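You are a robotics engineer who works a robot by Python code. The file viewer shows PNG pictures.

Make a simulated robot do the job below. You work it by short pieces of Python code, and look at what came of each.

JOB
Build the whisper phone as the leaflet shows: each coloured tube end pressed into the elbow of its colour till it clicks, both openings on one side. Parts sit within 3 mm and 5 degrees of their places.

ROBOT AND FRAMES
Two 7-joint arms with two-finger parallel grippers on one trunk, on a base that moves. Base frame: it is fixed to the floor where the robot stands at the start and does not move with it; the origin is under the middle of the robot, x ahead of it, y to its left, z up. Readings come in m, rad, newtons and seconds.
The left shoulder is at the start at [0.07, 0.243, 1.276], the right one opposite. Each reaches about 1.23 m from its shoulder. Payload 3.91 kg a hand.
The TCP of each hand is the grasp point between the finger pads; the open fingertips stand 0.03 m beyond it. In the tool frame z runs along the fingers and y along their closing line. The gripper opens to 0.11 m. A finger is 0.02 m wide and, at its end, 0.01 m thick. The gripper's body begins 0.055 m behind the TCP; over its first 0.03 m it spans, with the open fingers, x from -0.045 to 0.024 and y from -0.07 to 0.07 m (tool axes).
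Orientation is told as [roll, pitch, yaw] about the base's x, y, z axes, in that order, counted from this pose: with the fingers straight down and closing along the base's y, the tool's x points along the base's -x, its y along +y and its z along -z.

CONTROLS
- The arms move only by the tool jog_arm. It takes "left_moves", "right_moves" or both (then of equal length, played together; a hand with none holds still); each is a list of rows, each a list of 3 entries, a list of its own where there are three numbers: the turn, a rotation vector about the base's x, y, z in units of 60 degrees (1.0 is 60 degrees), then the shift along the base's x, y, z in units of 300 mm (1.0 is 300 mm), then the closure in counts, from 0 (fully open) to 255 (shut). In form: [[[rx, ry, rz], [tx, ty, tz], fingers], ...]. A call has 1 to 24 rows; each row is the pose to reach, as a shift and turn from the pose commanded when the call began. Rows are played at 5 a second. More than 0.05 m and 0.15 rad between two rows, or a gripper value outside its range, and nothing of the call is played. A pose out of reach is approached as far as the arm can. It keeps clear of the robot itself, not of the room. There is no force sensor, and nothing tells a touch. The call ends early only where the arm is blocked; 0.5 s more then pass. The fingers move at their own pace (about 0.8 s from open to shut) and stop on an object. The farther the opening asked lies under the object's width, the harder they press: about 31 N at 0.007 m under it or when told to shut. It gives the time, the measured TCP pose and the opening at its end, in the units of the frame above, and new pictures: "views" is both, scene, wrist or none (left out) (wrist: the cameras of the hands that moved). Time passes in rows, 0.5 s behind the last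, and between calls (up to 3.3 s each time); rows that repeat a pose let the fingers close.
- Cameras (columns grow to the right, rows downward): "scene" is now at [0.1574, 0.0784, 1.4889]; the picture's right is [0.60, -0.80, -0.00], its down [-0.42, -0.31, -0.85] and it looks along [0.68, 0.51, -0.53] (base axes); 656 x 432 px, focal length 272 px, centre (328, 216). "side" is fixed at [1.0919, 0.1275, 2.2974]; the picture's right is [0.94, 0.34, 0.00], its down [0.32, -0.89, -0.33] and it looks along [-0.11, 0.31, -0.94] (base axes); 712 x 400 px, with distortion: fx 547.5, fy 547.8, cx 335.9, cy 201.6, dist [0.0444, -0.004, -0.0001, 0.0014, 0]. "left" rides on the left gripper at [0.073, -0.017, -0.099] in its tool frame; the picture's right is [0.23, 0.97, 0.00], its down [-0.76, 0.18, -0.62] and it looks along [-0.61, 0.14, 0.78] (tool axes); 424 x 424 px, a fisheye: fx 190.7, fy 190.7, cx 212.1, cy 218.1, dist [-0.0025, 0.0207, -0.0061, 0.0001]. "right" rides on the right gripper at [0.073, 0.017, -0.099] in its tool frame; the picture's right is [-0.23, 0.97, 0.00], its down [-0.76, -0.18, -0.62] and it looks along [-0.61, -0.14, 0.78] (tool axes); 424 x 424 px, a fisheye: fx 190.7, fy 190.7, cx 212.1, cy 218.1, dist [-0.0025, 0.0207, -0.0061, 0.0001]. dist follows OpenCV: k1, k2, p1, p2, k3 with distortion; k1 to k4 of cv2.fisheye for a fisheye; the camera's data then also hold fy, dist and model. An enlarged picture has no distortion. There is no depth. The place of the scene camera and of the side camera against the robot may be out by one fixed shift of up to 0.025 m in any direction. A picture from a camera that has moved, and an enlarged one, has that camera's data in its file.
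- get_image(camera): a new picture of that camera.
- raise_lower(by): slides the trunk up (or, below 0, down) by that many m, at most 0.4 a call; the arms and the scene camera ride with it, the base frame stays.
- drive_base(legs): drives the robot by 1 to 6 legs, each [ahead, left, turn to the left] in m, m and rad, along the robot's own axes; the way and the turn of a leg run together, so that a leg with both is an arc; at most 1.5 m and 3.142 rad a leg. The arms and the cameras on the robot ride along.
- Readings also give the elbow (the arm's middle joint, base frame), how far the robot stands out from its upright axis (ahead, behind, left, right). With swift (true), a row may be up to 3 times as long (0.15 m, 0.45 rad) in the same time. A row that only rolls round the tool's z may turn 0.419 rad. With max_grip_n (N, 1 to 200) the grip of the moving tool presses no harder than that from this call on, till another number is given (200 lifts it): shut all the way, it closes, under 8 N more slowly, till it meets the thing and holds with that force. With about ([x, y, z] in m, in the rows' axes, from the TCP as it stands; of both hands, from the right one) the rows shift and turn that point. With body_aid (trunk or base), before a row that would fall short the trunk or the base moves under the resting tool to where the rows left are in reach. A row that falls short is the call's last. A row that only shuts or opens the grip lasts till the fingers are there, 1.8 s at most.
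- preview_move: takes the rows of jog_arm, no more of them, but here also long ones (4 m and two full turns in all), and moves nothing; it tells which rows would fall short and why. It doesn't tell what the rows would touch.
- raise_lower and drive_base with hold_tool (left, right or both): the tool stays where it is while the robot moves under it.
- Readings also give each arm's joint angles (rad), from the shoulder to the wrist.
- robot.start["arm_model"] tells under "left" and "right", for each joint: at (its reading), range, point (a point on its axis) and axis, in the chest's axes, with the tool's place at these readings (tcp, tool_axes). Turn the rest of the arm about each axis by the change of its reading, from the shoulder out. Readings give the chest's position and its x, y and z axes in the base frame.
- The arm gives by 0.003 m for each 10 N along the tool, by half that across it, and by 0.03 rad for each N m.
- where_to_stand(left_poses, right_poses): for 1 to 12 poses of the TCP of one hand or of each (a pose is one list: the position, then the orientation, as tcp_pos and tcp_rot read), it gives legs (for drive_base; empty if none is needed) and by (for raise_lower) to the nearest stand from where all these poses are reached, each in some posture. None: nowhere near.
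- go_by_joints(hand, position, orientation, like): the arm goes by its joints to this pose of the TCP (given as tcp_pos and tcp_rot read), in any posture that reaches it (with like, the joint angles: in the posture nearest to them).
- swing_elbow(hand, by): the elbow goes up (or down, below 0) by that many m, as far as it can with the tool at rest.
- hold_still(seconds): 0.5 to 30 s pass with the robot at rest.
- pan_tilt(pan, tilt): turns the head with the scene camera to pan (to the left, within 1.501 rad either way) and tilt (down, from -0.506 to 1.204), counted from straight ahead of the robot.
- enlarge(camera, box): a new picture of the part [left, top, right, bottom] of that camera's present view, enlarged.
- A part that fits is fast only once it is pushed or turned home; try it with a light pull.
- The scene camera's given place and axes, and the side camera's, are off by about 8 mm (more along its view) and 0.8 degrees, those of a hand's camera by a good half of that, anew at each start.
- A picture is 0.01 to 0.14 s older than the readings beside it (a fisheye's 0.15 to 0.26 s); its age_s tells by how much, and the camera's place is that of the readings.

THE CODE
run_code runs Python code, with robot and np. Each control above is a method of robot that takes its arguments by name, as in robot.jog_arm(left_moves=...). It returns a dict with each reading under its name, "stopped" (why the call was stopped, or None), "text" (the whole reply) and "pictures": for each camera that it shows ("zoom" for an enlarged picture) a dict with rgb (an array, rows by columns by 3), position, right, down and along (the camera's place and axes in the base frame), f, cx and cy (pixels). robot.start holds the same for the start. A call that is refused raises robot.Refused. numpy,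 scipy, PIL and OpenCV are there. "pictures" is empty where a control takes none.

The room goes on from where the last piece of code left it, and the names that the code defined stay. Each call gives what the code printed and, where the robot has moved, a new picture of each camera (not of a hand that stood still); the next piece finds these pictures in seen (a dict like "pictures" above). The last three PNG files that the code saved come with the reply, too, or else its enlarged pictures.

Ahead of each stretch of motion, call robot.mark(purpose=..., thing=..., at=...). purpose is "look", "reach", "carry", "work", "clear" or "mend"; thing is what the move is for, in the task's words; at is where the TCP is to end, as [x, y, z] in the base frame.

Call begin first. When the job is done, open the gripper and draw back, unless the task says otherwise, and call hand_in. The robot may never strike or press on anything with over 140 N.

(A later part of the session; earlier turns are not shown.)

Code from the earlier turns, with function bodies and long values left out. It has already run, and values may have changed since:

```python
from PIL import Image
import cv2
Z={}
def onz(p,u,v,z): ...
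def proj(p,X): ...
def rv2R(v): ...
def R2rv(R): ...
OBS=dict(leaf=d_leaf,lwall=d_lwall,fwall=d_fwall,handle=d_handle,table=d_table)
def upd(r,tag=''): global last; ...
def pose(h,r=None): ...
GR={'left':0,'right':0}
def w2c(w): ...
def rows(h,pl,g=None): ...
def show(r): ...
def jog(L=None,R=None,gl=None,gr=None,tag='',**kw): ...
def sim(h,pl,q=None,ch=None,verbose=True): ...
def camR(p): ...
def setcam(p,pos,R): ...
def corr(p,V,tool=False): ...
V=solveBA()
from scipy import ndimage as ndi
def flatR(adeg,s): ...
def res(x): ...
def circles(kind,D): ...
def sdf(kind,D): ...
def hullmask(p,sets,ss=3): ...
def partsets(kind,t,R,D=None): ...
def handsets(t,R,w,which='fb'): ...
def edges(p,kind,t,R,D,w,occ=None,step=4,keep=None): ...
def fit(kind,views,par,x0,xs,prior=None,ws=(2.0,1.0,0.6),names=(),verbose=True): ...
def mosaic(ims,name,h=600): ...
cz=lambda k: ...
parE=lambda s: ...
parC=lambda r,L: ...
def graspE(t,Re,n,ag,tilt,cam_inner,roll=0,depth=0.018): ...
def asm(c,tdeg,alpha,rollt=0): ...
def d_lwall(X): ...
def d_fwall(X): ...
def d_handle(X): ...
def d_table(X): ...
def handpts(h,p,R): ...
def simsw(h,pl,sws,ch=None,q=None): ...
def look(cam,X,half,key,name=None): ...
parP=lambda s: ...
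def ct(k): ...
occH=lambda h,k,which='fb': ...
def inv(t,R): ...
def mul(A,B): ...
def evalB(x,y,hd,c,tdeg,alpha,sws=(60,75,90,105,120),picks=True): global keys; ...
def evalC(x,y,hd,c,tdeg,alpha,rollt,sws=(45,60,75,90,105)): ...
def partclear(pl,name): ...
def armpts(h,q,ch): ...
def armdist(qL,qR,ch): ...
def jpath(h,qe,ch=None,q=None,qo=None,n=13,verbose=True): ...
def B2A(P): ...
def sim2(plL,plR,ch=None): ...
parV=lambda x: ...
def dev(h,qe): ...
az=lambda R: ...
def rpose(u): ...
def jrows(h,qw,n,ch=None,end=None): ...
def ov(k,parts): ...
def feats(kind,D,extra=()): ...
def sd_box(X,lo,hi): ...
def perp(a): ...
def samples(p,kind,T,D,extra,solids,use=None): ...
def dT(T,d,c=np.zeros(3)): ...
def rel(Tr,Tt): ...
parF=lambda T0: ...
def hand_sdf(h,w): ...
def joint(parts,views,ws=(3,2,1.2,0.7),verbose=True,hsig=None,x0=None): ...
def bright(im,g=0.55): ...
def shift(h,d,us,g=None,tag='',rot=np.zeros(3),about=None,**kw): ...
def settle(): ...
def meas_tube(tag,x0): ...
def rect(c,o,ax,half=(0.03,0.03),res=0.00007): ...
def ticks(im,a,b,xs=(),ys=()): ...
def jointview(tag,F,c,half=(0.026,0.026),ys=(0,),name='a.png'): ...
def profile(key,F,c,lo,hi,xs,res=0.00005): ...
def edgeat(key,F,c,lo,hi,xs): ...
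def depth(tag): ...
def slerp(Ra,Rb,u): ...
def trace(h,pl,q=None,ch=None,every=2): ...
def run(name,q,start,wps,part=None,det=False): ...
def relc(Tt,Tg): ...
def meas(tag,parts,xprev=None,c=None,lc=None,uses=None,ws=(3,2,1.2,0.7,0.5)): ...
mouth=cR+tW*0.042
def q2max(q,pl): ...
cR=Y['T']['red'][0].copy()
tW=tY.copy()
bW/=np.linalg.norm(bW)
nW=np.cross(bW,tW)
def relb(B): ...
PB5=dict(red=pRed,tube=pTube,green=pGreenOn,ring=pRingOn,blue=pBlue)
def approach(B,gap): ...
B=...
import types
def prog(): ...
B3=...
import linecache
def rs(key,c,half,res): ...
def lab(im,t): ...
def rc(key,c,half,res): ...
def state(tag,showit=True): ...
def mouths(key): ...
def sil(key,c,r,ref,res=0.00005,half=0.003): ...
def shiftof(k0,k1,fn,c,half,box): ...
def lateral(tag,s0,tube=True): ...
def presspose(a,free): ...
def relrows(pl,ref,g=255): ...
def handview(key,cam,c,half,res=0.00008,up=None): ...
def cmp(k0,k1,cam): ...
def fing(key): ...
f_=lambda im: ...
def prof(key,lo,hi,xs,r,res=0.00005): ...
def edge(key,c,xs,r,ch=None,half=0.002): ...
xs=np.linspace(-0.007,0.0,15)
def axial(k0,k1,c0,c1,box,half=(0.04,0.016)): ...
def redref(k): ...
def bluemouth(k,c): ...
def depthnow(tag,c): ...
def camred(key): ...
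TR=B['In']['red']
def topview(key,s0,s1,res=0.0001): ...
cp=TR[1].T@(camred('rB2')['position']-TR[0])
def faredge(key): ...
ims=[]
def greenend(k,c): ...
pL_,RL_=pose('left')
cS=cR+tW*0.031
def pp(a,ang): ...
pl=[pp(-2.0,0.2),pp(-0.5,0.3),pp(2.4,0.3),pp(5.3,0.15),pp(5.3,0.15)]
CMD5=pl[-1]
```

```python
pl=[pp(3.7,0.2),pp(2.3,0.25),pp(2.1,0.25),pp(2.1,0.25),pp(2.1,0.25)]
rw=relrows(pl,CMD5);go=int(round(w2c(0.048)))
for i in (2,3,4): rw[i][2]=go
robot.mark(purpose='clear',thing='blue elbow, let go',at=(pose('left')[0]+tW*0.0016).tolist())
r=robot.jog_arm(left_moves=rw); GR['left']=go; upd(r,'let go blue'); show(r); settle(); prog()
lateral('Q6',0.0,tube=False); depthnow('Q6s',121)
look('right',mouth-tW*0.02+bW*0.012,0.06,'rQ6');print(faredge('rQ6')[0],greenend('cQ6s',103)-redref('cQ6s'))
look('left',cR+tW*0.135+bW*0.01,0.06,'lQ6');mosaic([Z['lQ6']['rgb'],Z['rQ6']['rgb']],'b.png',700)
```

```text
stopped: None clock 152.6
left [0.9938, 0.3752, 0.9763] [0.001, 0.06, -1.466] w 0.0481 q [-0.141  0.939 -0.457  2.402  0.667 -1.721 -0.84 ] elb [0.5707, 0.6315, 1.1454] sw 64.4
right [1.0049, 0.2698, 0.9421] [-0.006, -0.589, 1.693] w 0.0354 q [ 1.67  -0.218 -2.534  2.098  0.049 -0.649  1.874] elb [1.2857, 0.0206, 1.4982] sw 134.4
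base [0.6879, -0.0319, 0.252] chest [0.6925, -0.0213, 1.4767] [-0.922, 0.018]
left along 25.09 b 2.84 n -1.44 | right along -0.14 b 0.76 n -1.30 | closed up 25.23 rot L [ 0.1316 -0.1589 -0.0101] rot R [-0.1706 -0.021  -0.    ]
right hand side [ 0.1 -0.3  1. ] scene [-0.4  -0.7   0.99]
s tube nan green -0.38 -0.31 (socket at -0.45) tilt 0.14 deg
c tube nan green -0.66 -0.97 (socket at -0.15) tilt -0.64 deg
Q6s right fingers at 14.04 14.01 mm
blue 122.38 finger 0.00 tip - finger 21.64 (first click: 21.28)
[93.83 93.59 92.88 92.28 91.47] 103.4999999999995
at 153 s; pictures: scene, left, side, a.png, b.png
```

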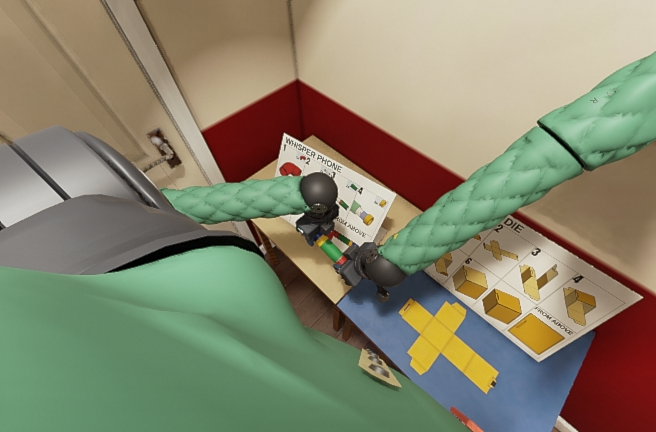

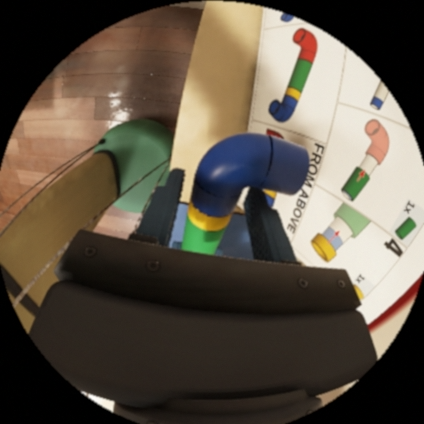

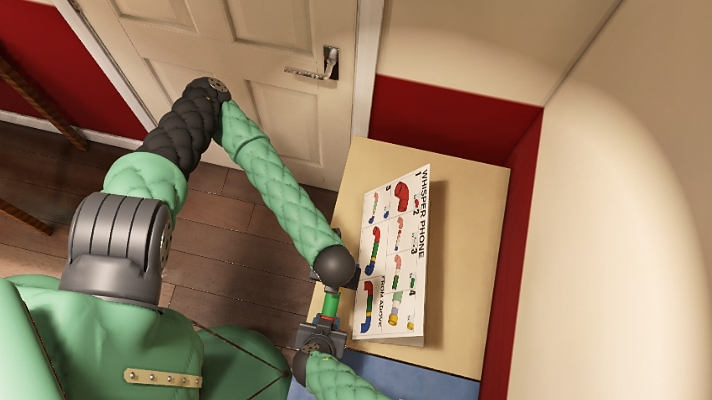

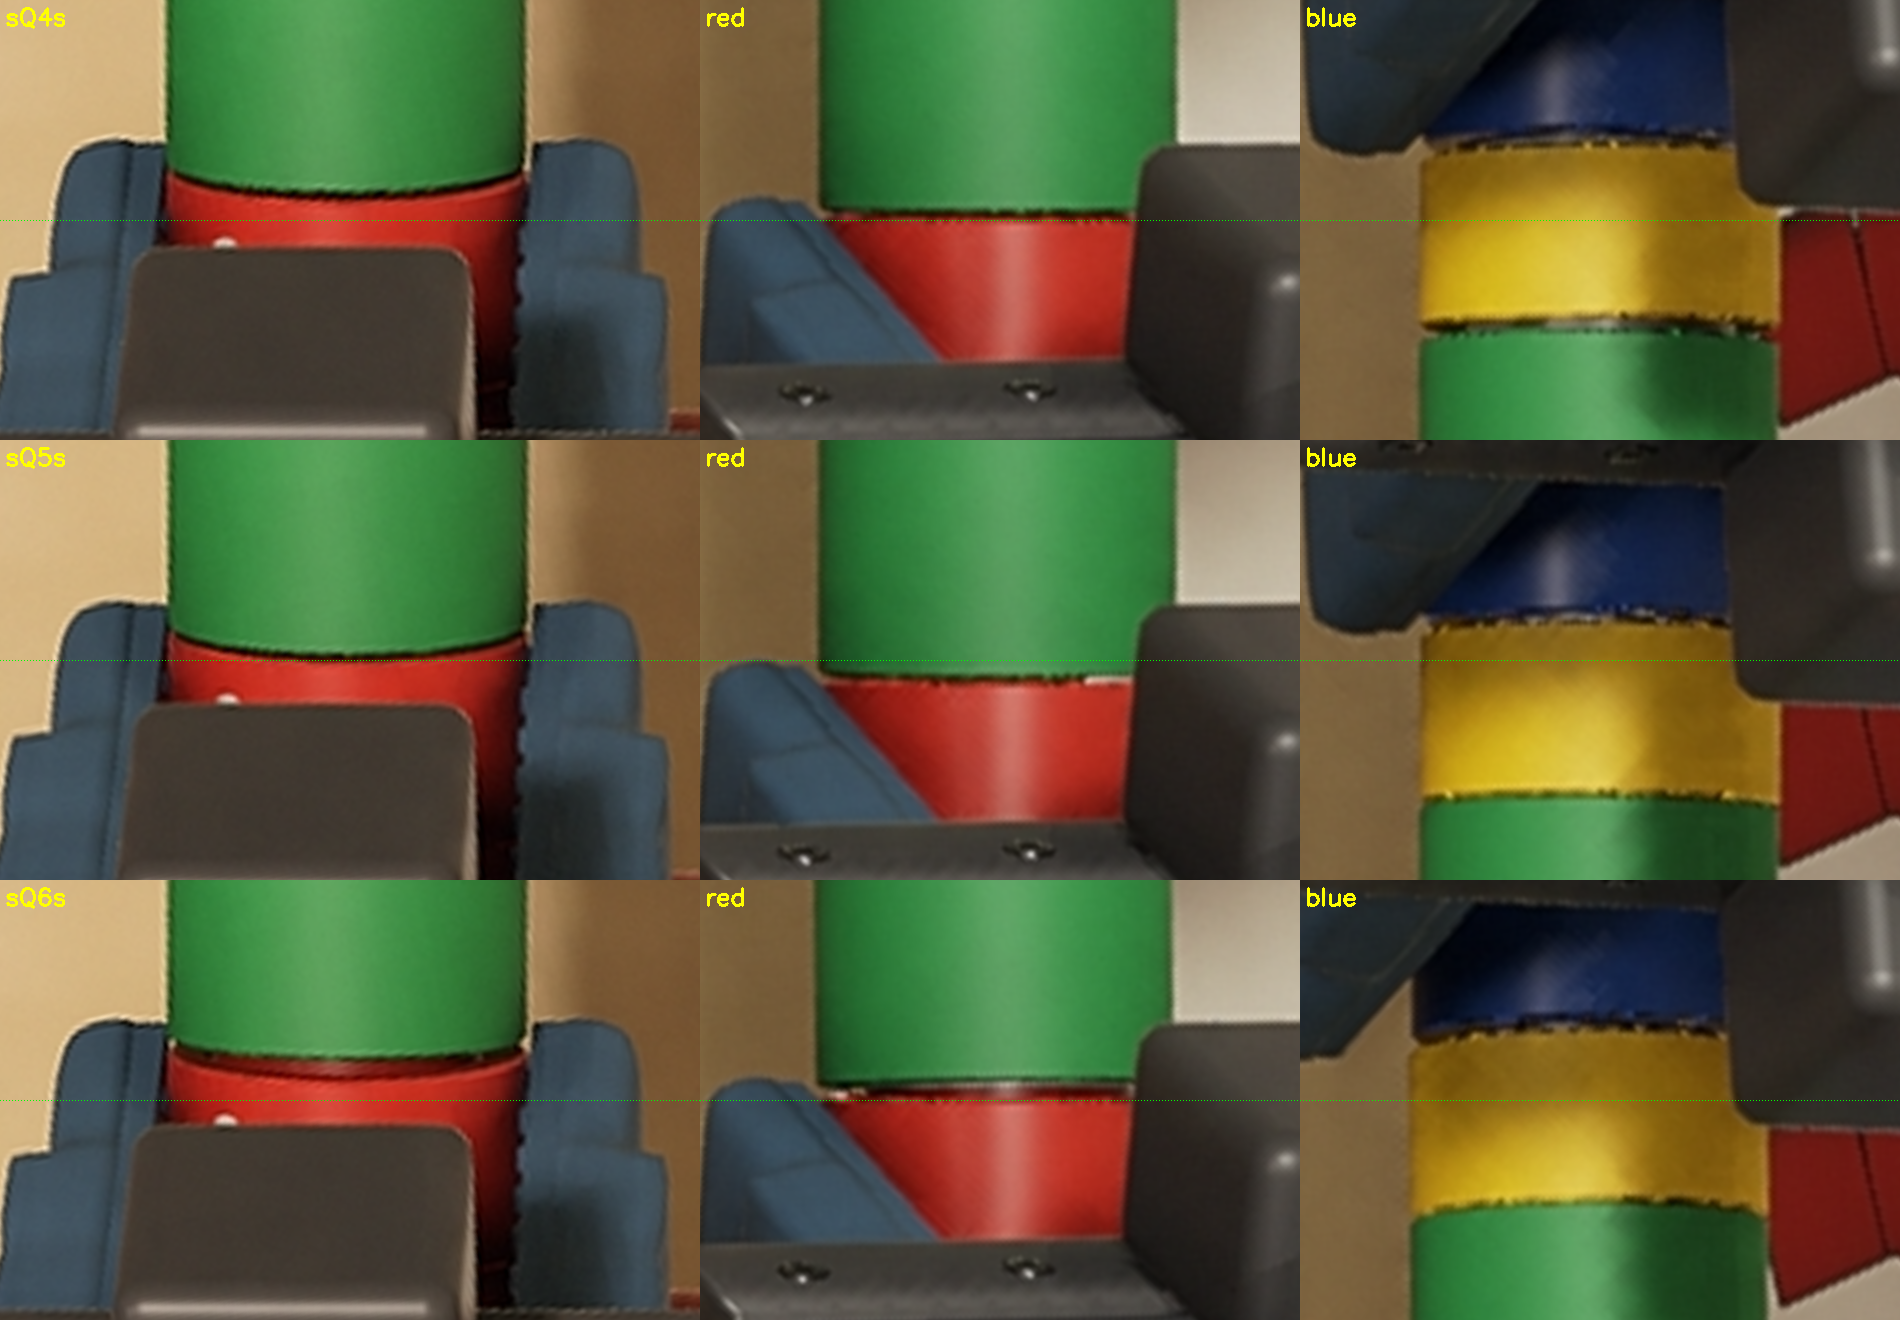

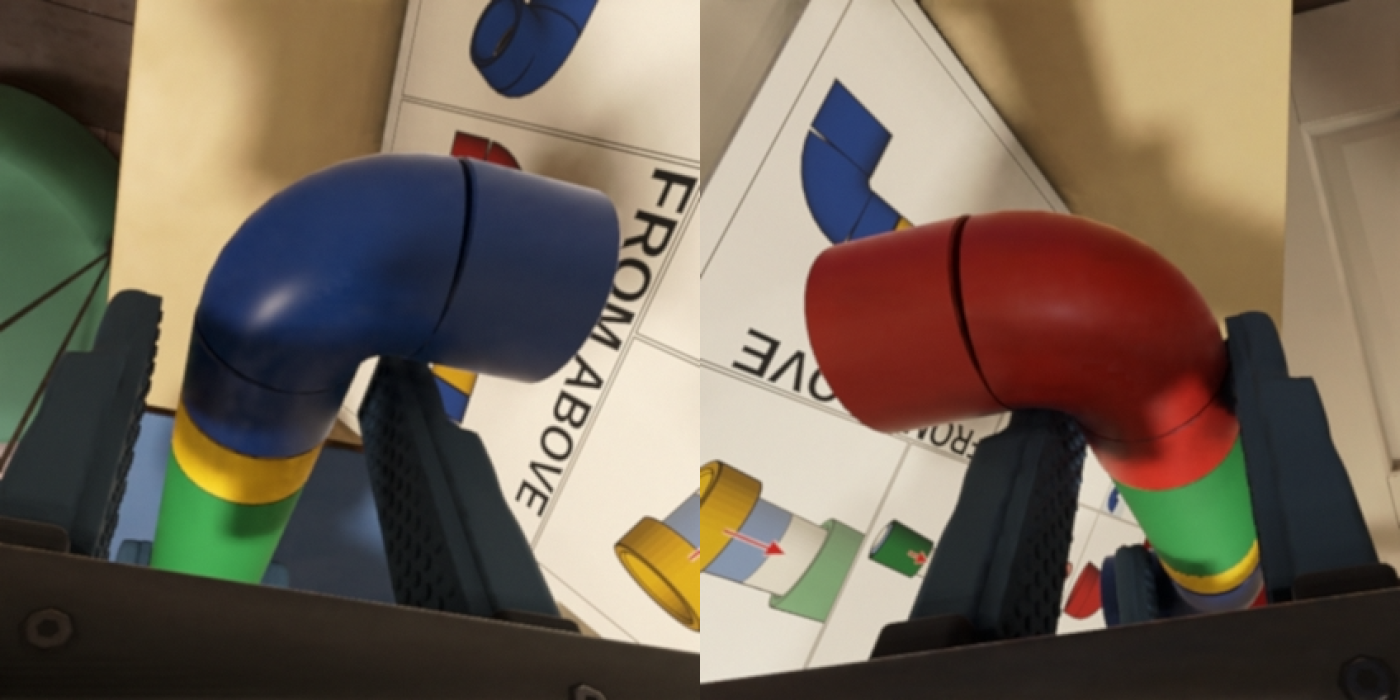

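```python
HL=pose('left');HR=pose('right');Tred=mul(HR,B['In']['red'])
Rd=rv2R(bW*np.radians(-2.3));cS=Tred[0]+Tred[1][:,0]*0.032
Tt0=mul(Tred,B['In']['tube']);Tt1=(cS+Rd@(Tt0[0]-cS),Rd@Tt0[1])
Tb0=mul(HL,B3['In']['blue']);Tb1=(cS+Rd@(Tb0[0]-cS)+tW*0.001,Rd@Tb0[1])
PB7={'red':PB5['red'],'tube':dict(PB5['tube'],T=mul(inv(*Tred),Tt1),sig=[.0003,.0003,.0005,.01,.01,.0001]),'green':dict(PB5['green']),'ring':dict(PB5['ring']),
     'blue':dict(PB5['blue'],T=mul(inv(*HL),Tb1),sig=[.002,.002,.002,.03,.015,.015])}
x0=np.r_[B['x'][:6],np.zeros(24),B['x'][-30:]]
Q7=meas('Q7',PB7,xprev=x0,c=cR+tW*0.1,lc=cR+tW*0.145+bW*0.01,uses=dict(l=dict(red=[],ring=['s'],tube=[]),r=dict(tube=[],blue=[]),c=dict(tube=[]),s=dict(tube=[])))
print(rel(Q7['T']['red'],Q7['T']['tube']));print(relb(Q7))
want=mul(Q7['T']['blue'],inv(*B3['In']['blue']))
d_=want[0]-HL[0];rv_=np.degrees(R2rv(want[1]@HL[1].T))
print('hand shift t,b,n',np.round([d_@tW,d_@bW,d_@nW],4),'turn t,b,n',np.round([rv_@tW,rv_@bW,rv_@nW],2))
```

```text
lQ7 green {-1: (46, 0.05), 1: (15, 0.03)}
lQ7 ring {-1: (12, 0.1)}
lQ7 blue {-1: (84, 0.31), 0: (27, 0.11), 1: (27, 0.14)}
rQ7 red {-1: (75, 0.36), 0: (23, 0.1), 1: (27, 0.07)}
rQ7 green {-1: (26, 0.14), 1: (22, 0.09)}
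rQ7 ring {-1: (5, 0.13), 1: (22, 0.09)}
sQ7 red {0: (11, 0.09)}
sQ7 green {-1: (56, 0.05), 0: (24, 0.05), 1: (3, 0.69)}
sQ7 ring {-1: (3, 0.17), 0: (3, 0.26)}
sQ7 blue {-1: (2, 0.43), 1: (7, 0.06)}
cQ7 red {0: (15, 0.27)}
cQ7 green {-1: (57, 0.09), 0: (16, 0.49), 1: (23, 0.42)}
cQ7 ring {-1: (10, 0.12), 0: (23, 0.12), 1: (16, 0.13)}
cQ7 blue {-1: (2, 0.05), 0: (15, 0.14)}
  d red [ 0.09 -0.02 -0.23] [0.01 0.46 0.01]
  d tube [-0.04  0.13  0.35] [-0.44  0.07 -0.  ]
  d green [-0.11  0.16  0.44] [-0. -0. -0.]
  d ring [0.04 0.07 0.24] [-0.06  0.02 -0.  ]
  d blue [-0.76  0.    0.05] [-1.36 -0.23 -0.23]
  d lQ7 [-0.14  0.08  0.1 ] [-0.01 -0.07  0.01]
  d rQ7 [-0.03 -0.    0.05] [ 0.01  0.02 -0.03]
  d sQ7 [ 1.09 -1.31  1.05] [0.05 0.04 0.05]
  d cQ7 [ 1.18 -3.12  3.22] [ 0.06  0.02 -0.05]
  d right hand [-1.86 -0.81 -0.42] [-0.02 -0.07 -0.06]
gap -19.83  b -0.09  z(-n) -0.13 mm; tilt b 0.36 z 2.90 deg
gap -21.17  b 0.38  z(-n) 0.13 mm; tilt b -0.40 z -0.07; roll 1.03 deg
hand shift t,b,n [ 0.0026  0.0005 -0.0042] turn t,b,n [ 1.35 -2.54 -0.26]
at 153 s; pictures: a.png, b.png
```

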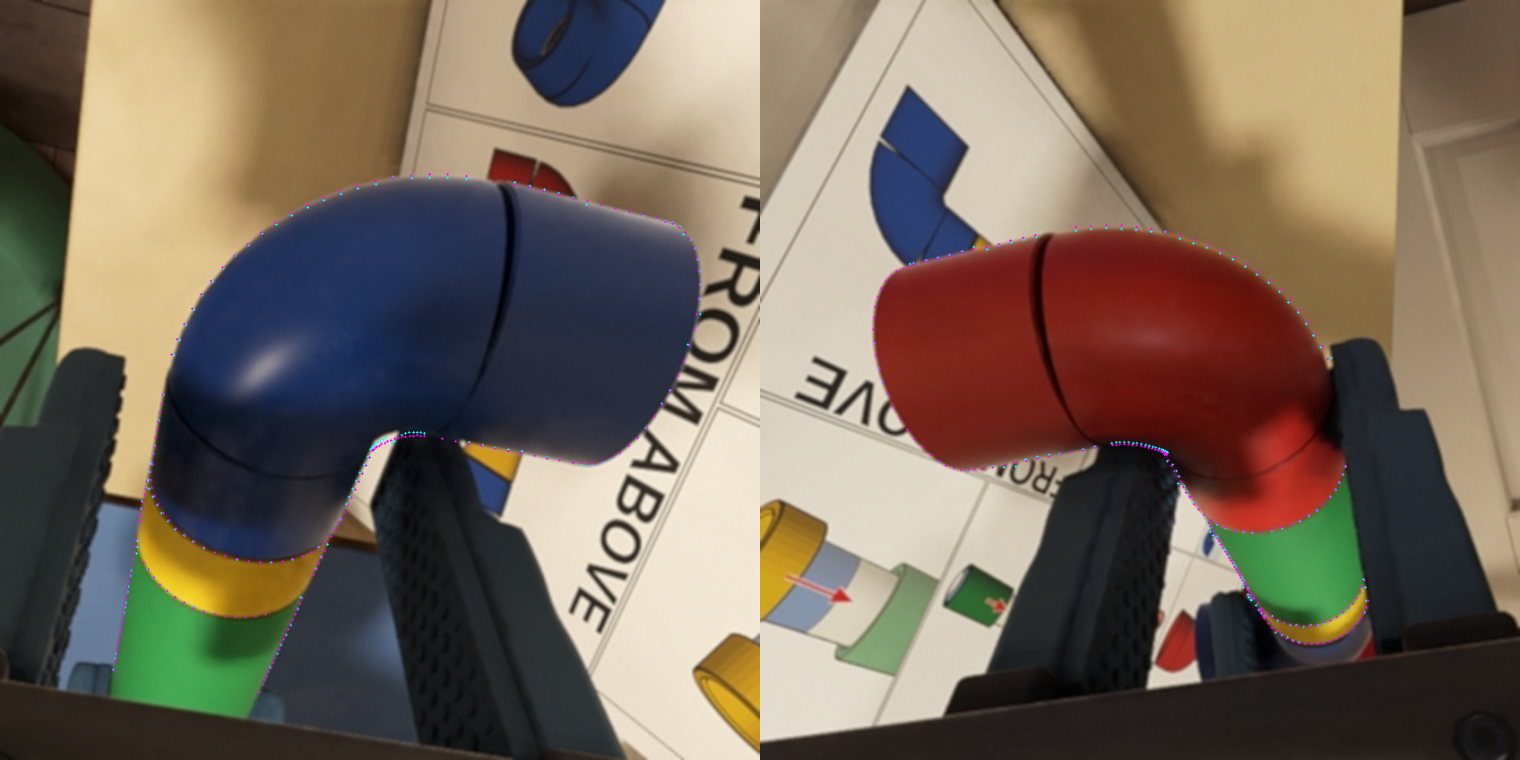

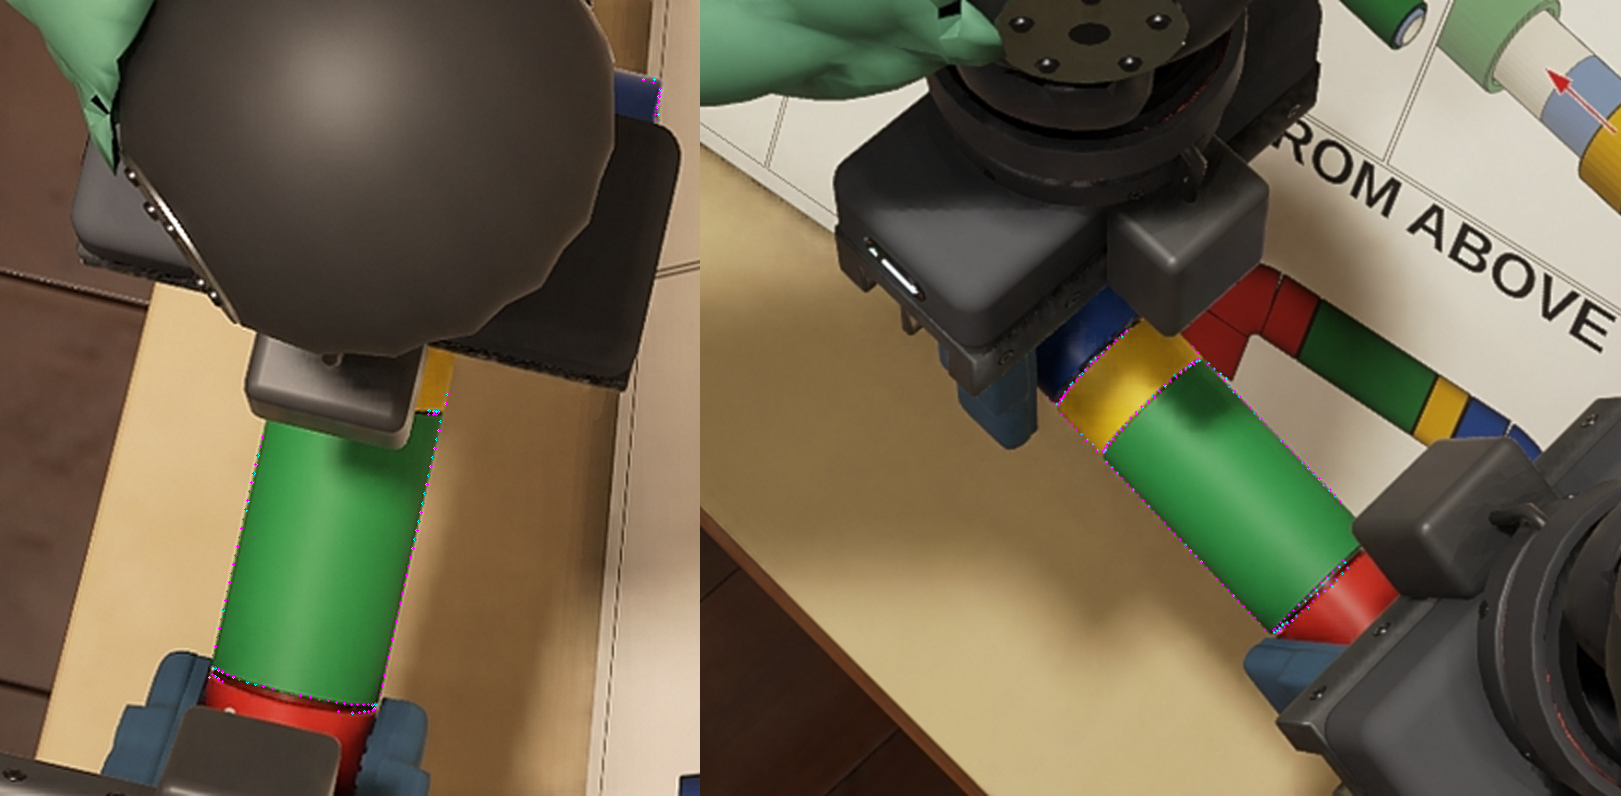

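```python
HA=tuple(x_.copy() for x_ in pose('left'))
wp=(want[0]-tW*0.0005,want[1])
mid=lambda u:(HA[0]+(wp[0]-HA[0])*u,slerp(HA[1],wp[1],u))
RA=rv2R(tW*np.radians(0.2))@HA[1]
pl=[mid(0.6),mid(1),mid(1),mid(1),(mid(0.5)[0]+tW*0.001,mid(0.5)[1])]+[(HA[0]+tW*a_*1e-3,RA) for a_ in (4,11,21,33,43,47,43,34,26.5,23.2)]
gs=[go,go,255,255]+[255]*11
sim('left',pl)
robot.mark(purpose='mend',thing='blue elbow, to take the red tube end right out and in again',at=pl[-1][0].tolist())
r=jog(L=pl,gl=gs,tag='regrip and out'); prog()
lateral('X1',0.023); print('tip',edge('cX1',43,xs,0.012,[0,1,0],half=0.0014)-redref('cX1'))
```

```text
Traceback (most recent call last):
  File "code141", line 7, in <module>
    sim('left',pl)
    ~~~^^^^^^^^^^^
  File "code13", line 55, in sim
    for k,v in clear(h,q,ch).items(): worst[k]=tuple(np.minimum(worst.get(k,(9,9)),v).round(3).tolist())
               ~~~~~^^^^^^^^
  File "code14", line 9, in clear
    return {k:(round(float((f(X)-r).min()),3),round(float(f(Hp).min()),3)) for k,f in OBS.items()}
                            ~^^^
  File "code19", line 5, in d_leaf2
    e1=L2[1]-L2[0];e2=L2[2]-L2[0];D=X-L2[0]
       ~~^^^
IndexError: invalid index to scalar variable.
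at 153 s; pictures: none, as the robot has not moved
```

```python
import re,dis
def gl(code):
    s=set(i.argval for i in dis.get_instructions(code) if i.opname=='LOAD_GLOBAL')
    for c in code.co_consts:
        if isinstance(c,types.CodeType): s|=gl(c)
    return s
srcs={int(k[4:]):''.join(linecache.getlines(k)) for k in linecache.cache if re.fullmatch(r'code\d+',str(k))}
import ast
new=set()
for n,s in srcs.items():
    if n>=90:
        try: T_=ast.parse(s)
        except: continue
        def walk(nd):
            for c in ast.iter_child_nodes(nd):
                if isinstance(c,ast.FunctionDef): new.add(c.name); continue
                if isinstance(c,(ast.Lambda,ast.ListComp,ast.DictComp,ast.GeneratorExp)): continue
                if isinstance(c,ast.Name) and isinstance(c.ctx,ast.Store): new.add(c.id)
                walk(c)
        walk(T_)
fs_=[v for v in list(globals().values())+list(OBS.values()) if isinstance(v,types.FunctionType) and re.fullmatch(r'code\d+',v.__code__.co_filename) and int(v.__code__.co_filename[4:])<90]
for f__ in fs_:
    hit=gl(f__.__code__)&new
    if hit: print(f__.__name__,f__.__code__.co_filename,hit)
for n,s in sorted(srcs.items()):
    if n<90:
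        for ln in s.split('\n'):
            if re.search(r'(^|[;\s])L[12]\s*=',ln): print(n,ln[:260])
```

```text
rpy2R code8 {'R0'}
R2rpy code8 {'R0'}
table code15 {'keys'}
d_leaf2 code19 {'L2'}
evalB code38 {'keys'}
rpose code51 {'HA'}
d_leaf2 code19 {'L2'}
19 L2=[onz(C,487,176,1.03),onz(C,622,198,1.03),onz(C,466,245,0.757)]
32 c0=corr(Z['0_scene'],V);L2=[onz(c0,487,176,1.027),onz(c0,622,198,1.027),onz(c0,466,245,0.759)]
at 153 s; pictures: none, as the robot has not moved
```

```python
LTB=100.7427
c0=corr(Z['0_scene'],V);L2=[onz(c0,487,176,1.027),onz(c0,622,198,1.027),onz(c0,466,245,0.759)];print(L2)
def depthnow(tag,c):
    state(tag);b=bluemouth('c'+tag,c);f=redref('c'+tag);print('blue %.2f finger %.2f tip - finger %.2f (first click: 21.28)'%(b,f,b-LTB-f))
sim('left',pl)
rw=rows('left',pl,gs);print(np.round([r_[0]+r_[1]+[r_[2]] for r_ in rw],3))
robot.mark(purpose='mend',thing='blue elbow, to take the red tube end right out and in again',at=pl[-1][0].tolist())
r=jog(L=pl,gl=gs,tag='regrip and out'); prog()
lateral('X1',0.023); print('tip',edge('cX1',43,xs,0.012,[0,1,0],half=0.0014)-redref('cX1'))
```

```text
[array([1.3685, 0.1833, 1.027 ]), array([ 1.4253, -0.2318,  1.027 ]), array([1.2373, 0.1695, 0.759 ])]
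sim left 15 rows q [-0.16  0.98 -0.41  2.38  0.72 -1.68 -0.87] err 0.0 elb [0.566 0.647 1.164] sw 68.1 {'leaf': (0.162, 0.094), 'lwall': (0.137, 0.421), 'fwall': (0.375, 0.367), 'handle': (0.169, 0.379), 'table': (0.284, 0.183), 'leaf2': (0.37, 0.326)}
[[ -0.027   0.011   0.001   0.      0.006  -0.007 144.   ]
 [ -0.045   0.018   0.002   0.      0.011  -0.012 144.   ]
 [ -0.045   0.018   0.002   0.      0.011  -0.012 255.   ]
 [ -0.045   0.018   0.002   0.      0.011  -0.012 255.   ]
 [ -0.022   0.009   0.001  -0.      0.009  -0.005 255.   ]
 [ -0.      0.003   0.001  -0.001   0.013   0.004 255.   ]
 [ -0.      0.003   0.001  -0.004   0.035   0.011 255.   ]
 [ -0.      0.003   0.001  -0.008   0.067   0.02  255.   ]
 [ -0.      0.003   0.001  -0.012   0.105   0.032 255.   ]
 [ -0.      0.003   0.001  -0.016   0.136   0.042 255.   ]
 [ -0.      0.003   0.001  -0.017   0.149   0.046 255.   ]
 [ -0.      0.003   0.001  -0.016   0.136   0.042 255.   ]
 [ -0.      0.003   0.001  -0.012   0.108   0.033 255.   ]
 [ -0.      0.003   0.001  -0.01    0.084   0.026 255.   ]
 [ -0.      0.003   0.001  -0.008   0.073   0.023 255.   ]]
stopped: None clock 157.1
left [0.9899, 0.3967, 0.9814] [-0.003, 0.06, -1.469] w 0.0353 q [-0.164  0.984 -0.412  2.4    0.71  -1.691 -0.855] elb [0.5637, 0.6462, 1.1624] sw 67.9
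right [1.0048, 0.2698, 0.9423] [-0.005, -0.592, 1.693] w 0.0354 q [ 1.67  -0.216 -2.534  2.1    0.047 -0.651  1.874] elb [1.2888, 0.0184, 1.497] sw 134.3
base [0.6879, -0.0319, 0.252] chest [0.6933, -0.0201, 1.4752] [-0.922, 0.018]
left along 2.79 b 1.40 n -3.02 | right along -0.21 b 0.66 n -1.11 | closed up 3.00 rot L [ 0.1082  0.0686 -0.0539] rot R [-0.0058  0.0472  0.032 ]
right hand side [ 0.   -0.45  0.99] scene [-0.1  -0.95  0.99]
s tube 0.16 green 0.03 -0.19 (socket at -0.55) tilt -0.45 deg
c tube 0.43 green 0.11 0.18 (socket at 0.15) tilt 0.14 deg
offset b,n [ 0.66 -1.11]
tip 42.49318286943618
at 157 s; pictures: scene, left, side, a.png
```

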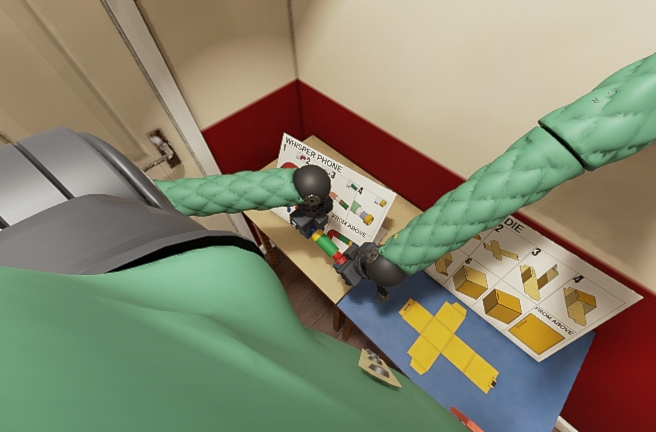

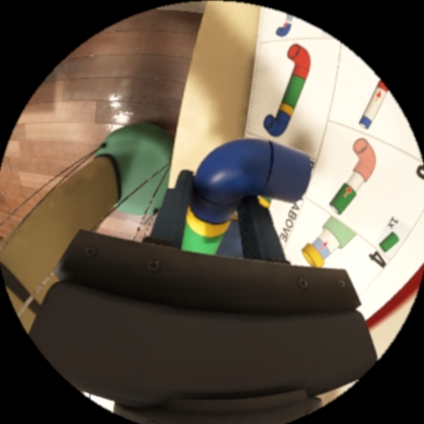

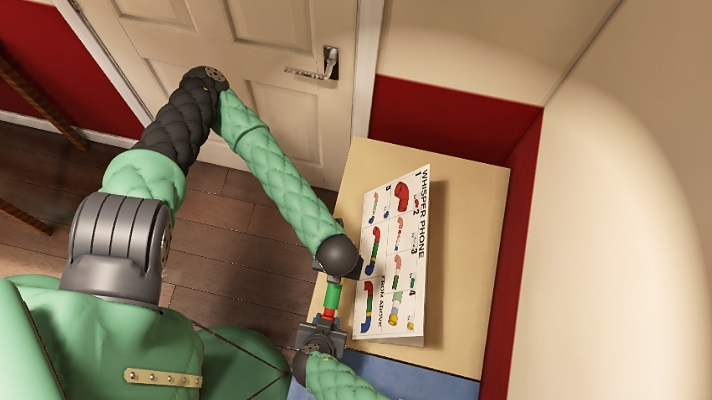

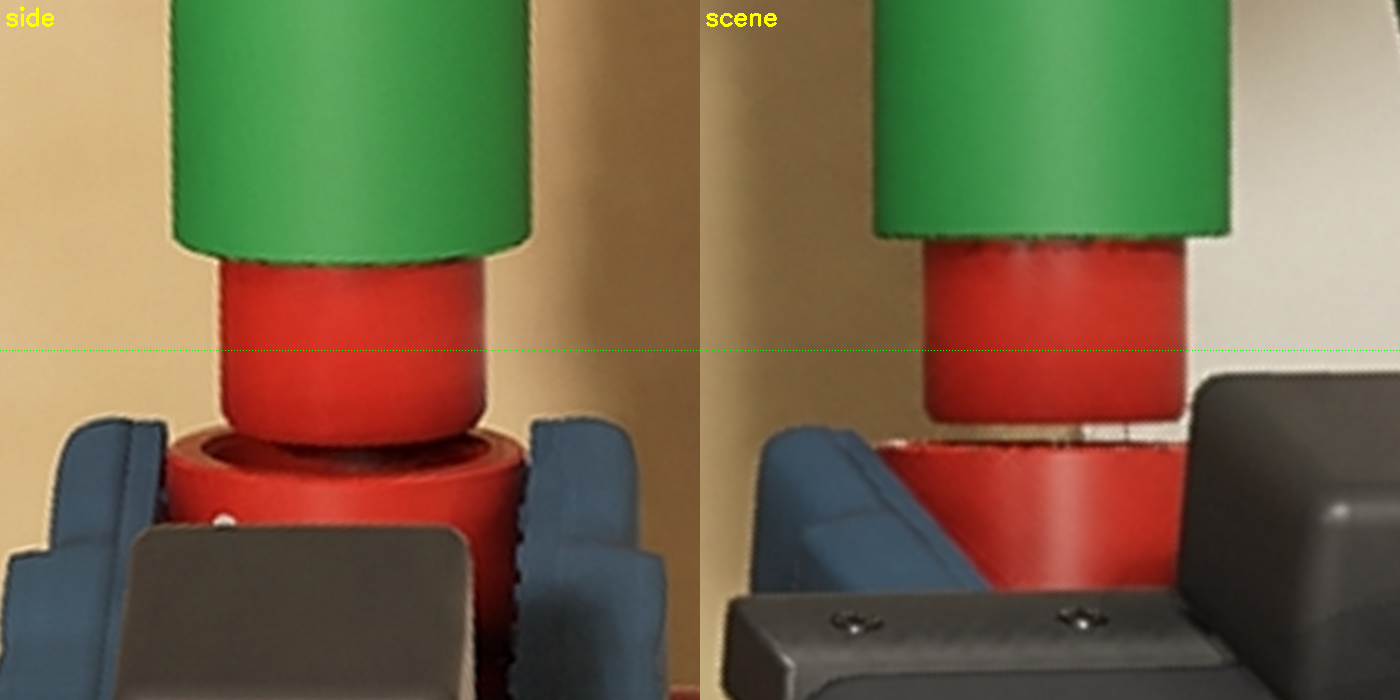

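```python
pL_,RL_=pose('left');tip=cR+tW*0.0425
rot_=np.cross(tW-bW*np.radians(0.4)+nW*np.radians(0.4),tW);dl=-bW*0.0006+nW*0.0008
pl=[]
for a_,u_ in ((0.0005,0.8),(0.003,1),(0.008,1),(0.013,1),(0.017,1),(0.019,1),(0.0192,1)):
    Rq=rv2R(rot_*u_);pl.append((tip+Rq@(pL_-tip)+dl*u_-tW*a_,Rq@RL_))
robot.mark(purpose='mend',thing='red tube end into the red elbow',at=pl[-1][0].tolist())
r=jog(L=pl,gl=255,tag='in to detent'); prog()
lateral('X2',0.002,tube=False); depthnow('X2s',124)
look('right',mouth-tW*0.02+bW*0.012,0.06,'rX2');print(faredge('rX2')[0],greenend('cX2s',104)-redref('cX2s'))
```

```text
stopped: None clock 158.7
left [0.9918, 0.3789, 0.9777] [-0.009, 0.052, -1.478] w 0.035 q [-0.138  0.949 -0.452  2.4    0.691 -1.716 -0.848] elb [0.5692, 0.6377, 1.1464] sw 65.1
right [1.0048, 0.2698, 0.9424] [-0.005, -0.592, 1.693] w 0.0354 q [ 1.67  -0.216 -2.534  2.1    0.047 -0.651  1.874] elb [1.2888, 0.0184, 1.497] sw 134.3
base [0.6879, -0.0319, 0.252] chest [0.6934, -0.0203, 1.4752] [-0.922, 0.018]
left along 20.98 b 1.27 n -1.33 | right along -0.24 b 0.66 n -1.02 | closed up 21.22 rot L [-0.3812  0.365  -0.5509] rot R [-0.0058  0.0472  0.032 ]
right hand side [ 0.05 -0.45  1.  ] scene [-0.2  -1.    0.99]
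s tube nan green -0.64 -0.59 (socket at -0.50) tilt 0.11 deg
c tube nan green -0.31 -0.18 (socket at 0.05) tilt 0.29 deg
X2s right fingers at 13.93 13.86 mm
blue 125.06 finger 0.30 tip - finger 24.01 (first click: 21.28)
[102.11 102.28 101.27  99.82  98.22] 103.79999999999954
at 159 s; pictures: scene, left, side, a.png
```

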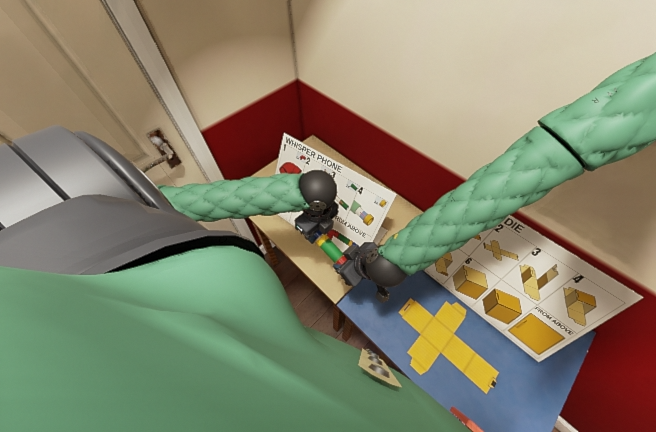

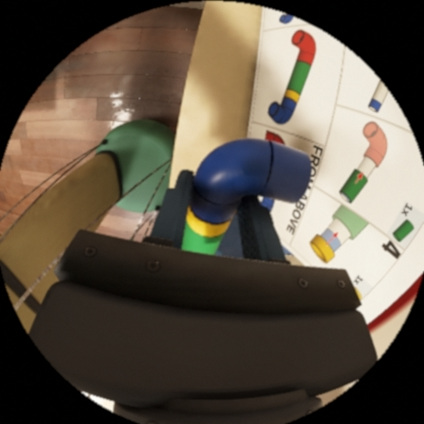

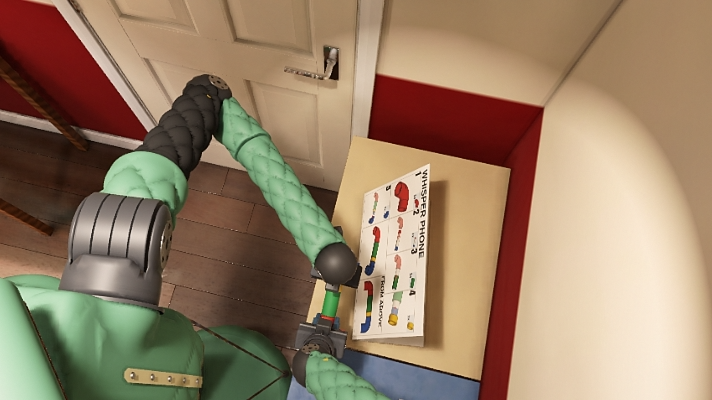

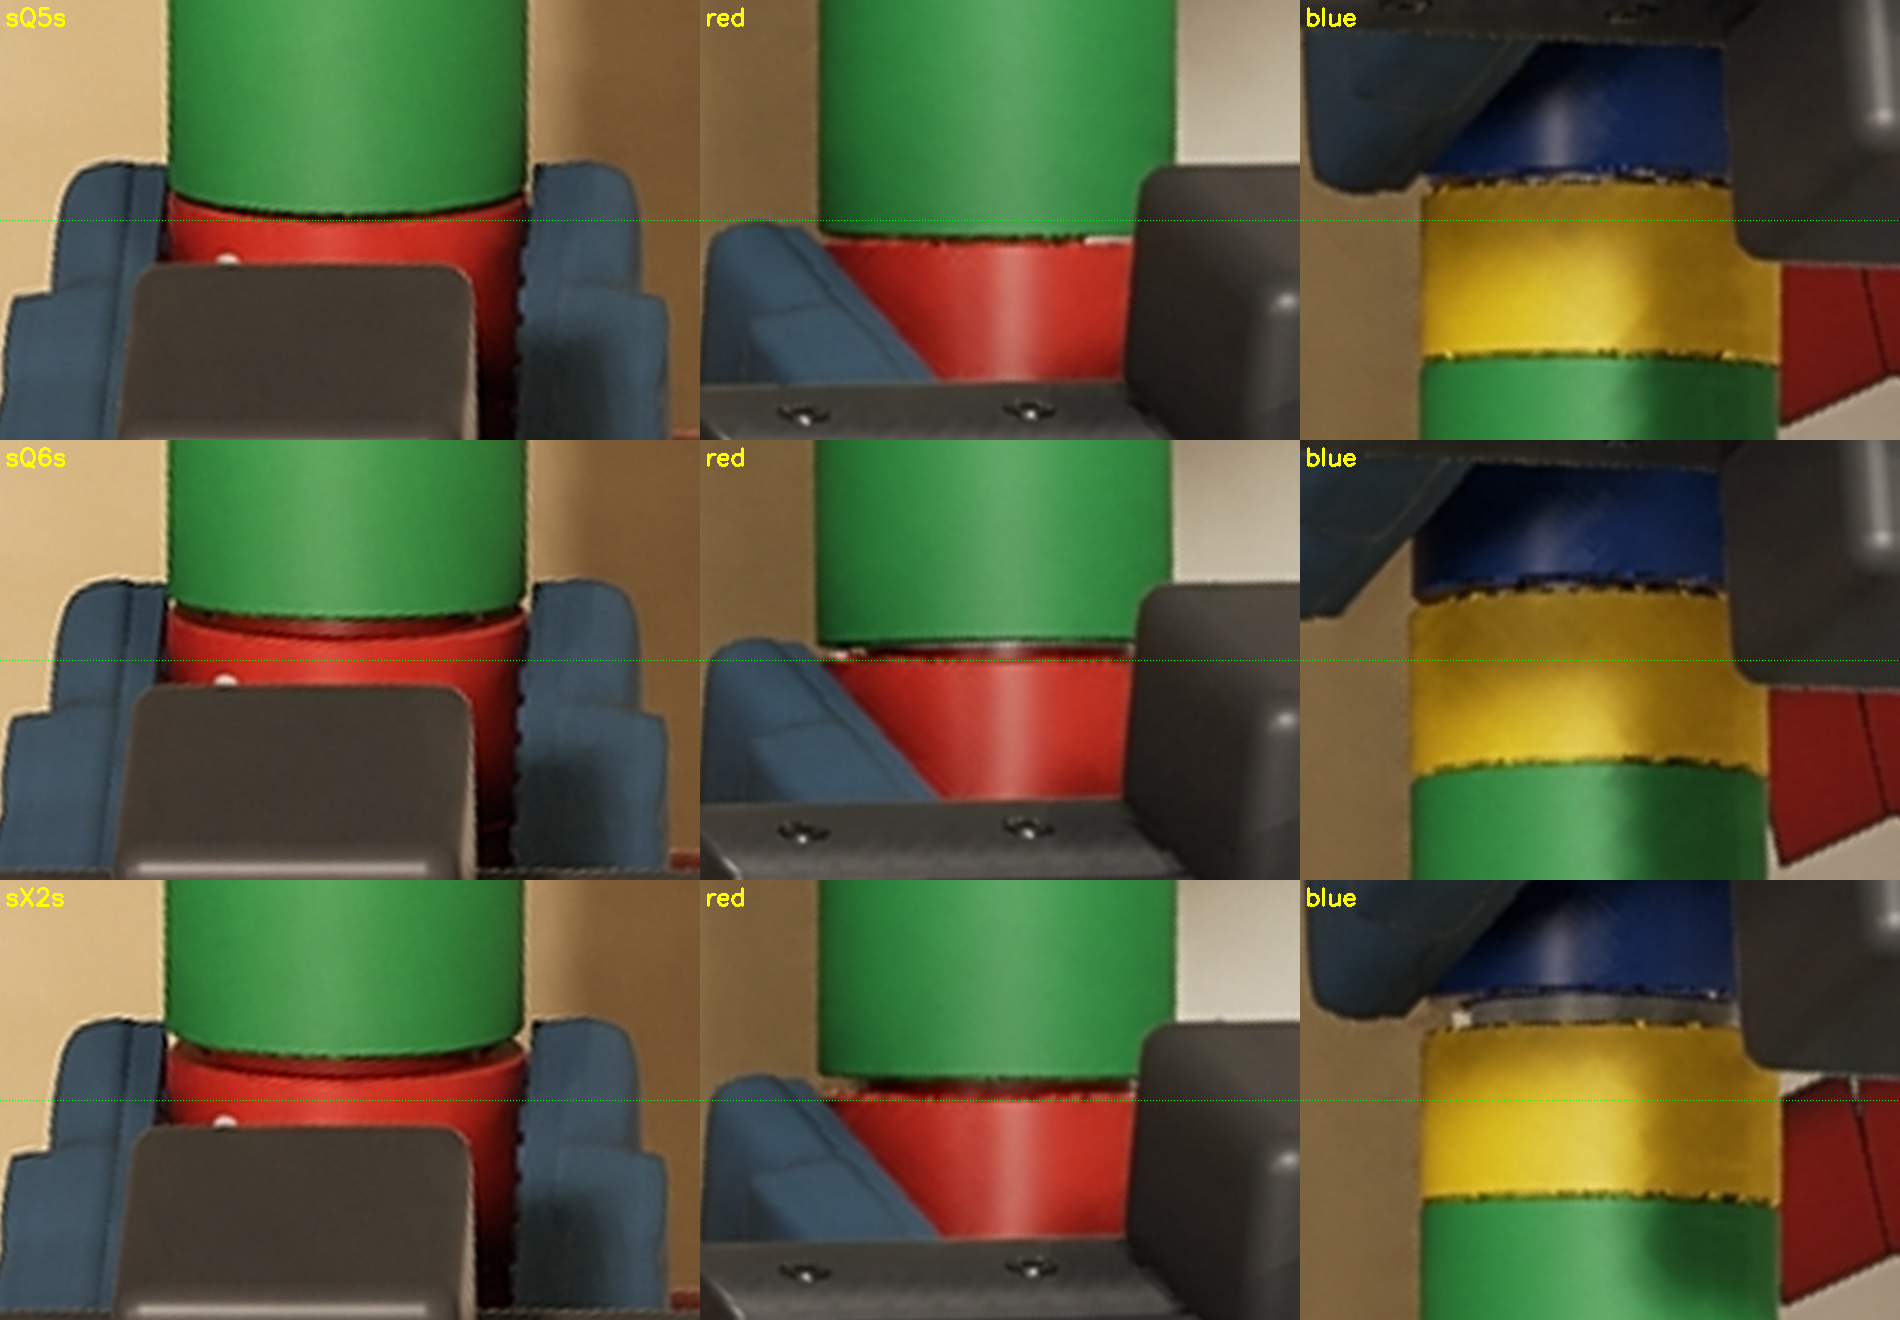

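```python
robot.mark(purpose='work',thing='red tube end into the red elbow, till it clicks',at=(pose('left')[0]-tW*0.0053).tolist())
r=shift('left',-tW*0.0075,list(np.linspace(0.14,1,12))+[1]*4,g=255,tag='creep'); prog()
lateral('X3',0.0,tube=False); depthnow('X3s',119.5)
look('right',mouth-tW*0.02+bW*0.012,0.06,'rX3');print(faredge('rX3')[0],greenend('cX3s',101)-redref('cX3s'))
```

```text
stopped: None clock 162.0
left [0.9924, 0.3737, 0.9759] [-0.011, 0.055, -1.474] w 0.035 q [-0.131  0.939 -0.464  2.4    0.681 -1.724 -0.843] elb [0.5745, 0.634, 1.1418] sw 64.4
right [1.0051, 0.2667, 0.9424] [-0.002, -0.588, 1.691] w 0.0354 q [ 1.672 -0.218 -2.536  2.101  0.051 -0.651  1.874] elb [1.2863, 0.015, 1.4976] sw 134.5
base [0.6879, -0.0319, 0.252] chest [0.6934, -0.0204, 1.4752] [-0.922, 0.018]
left along 26.51 b 1.28 n -1.52 | right along 2.74 b 0.61 n -0.11 | closed up 23.78 rot L [-0.2223  0.4952 -0.3147] rot R [-0.2505  0.1613  0.0129]
right hand side [0.15 1.7  1.  ] scene [-0.2   1.1   0.99]
s tube nan green -0.53 -0.49 (socket at -0.40) tilt 0.08 deg
c tube nan green -0.33 -0.22 (socket at 0.05) tilt 0.21 deg
X3s right fingers at 16.07 16.10 mm
blue 119.49 finger -1.95 tip - finger 20.70 (first click: 21.28)
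[99.82 99.71 98.87 98.35 97.59] 102.5499999999996
at 162 s; pictures: scene, left, side, a.png
```

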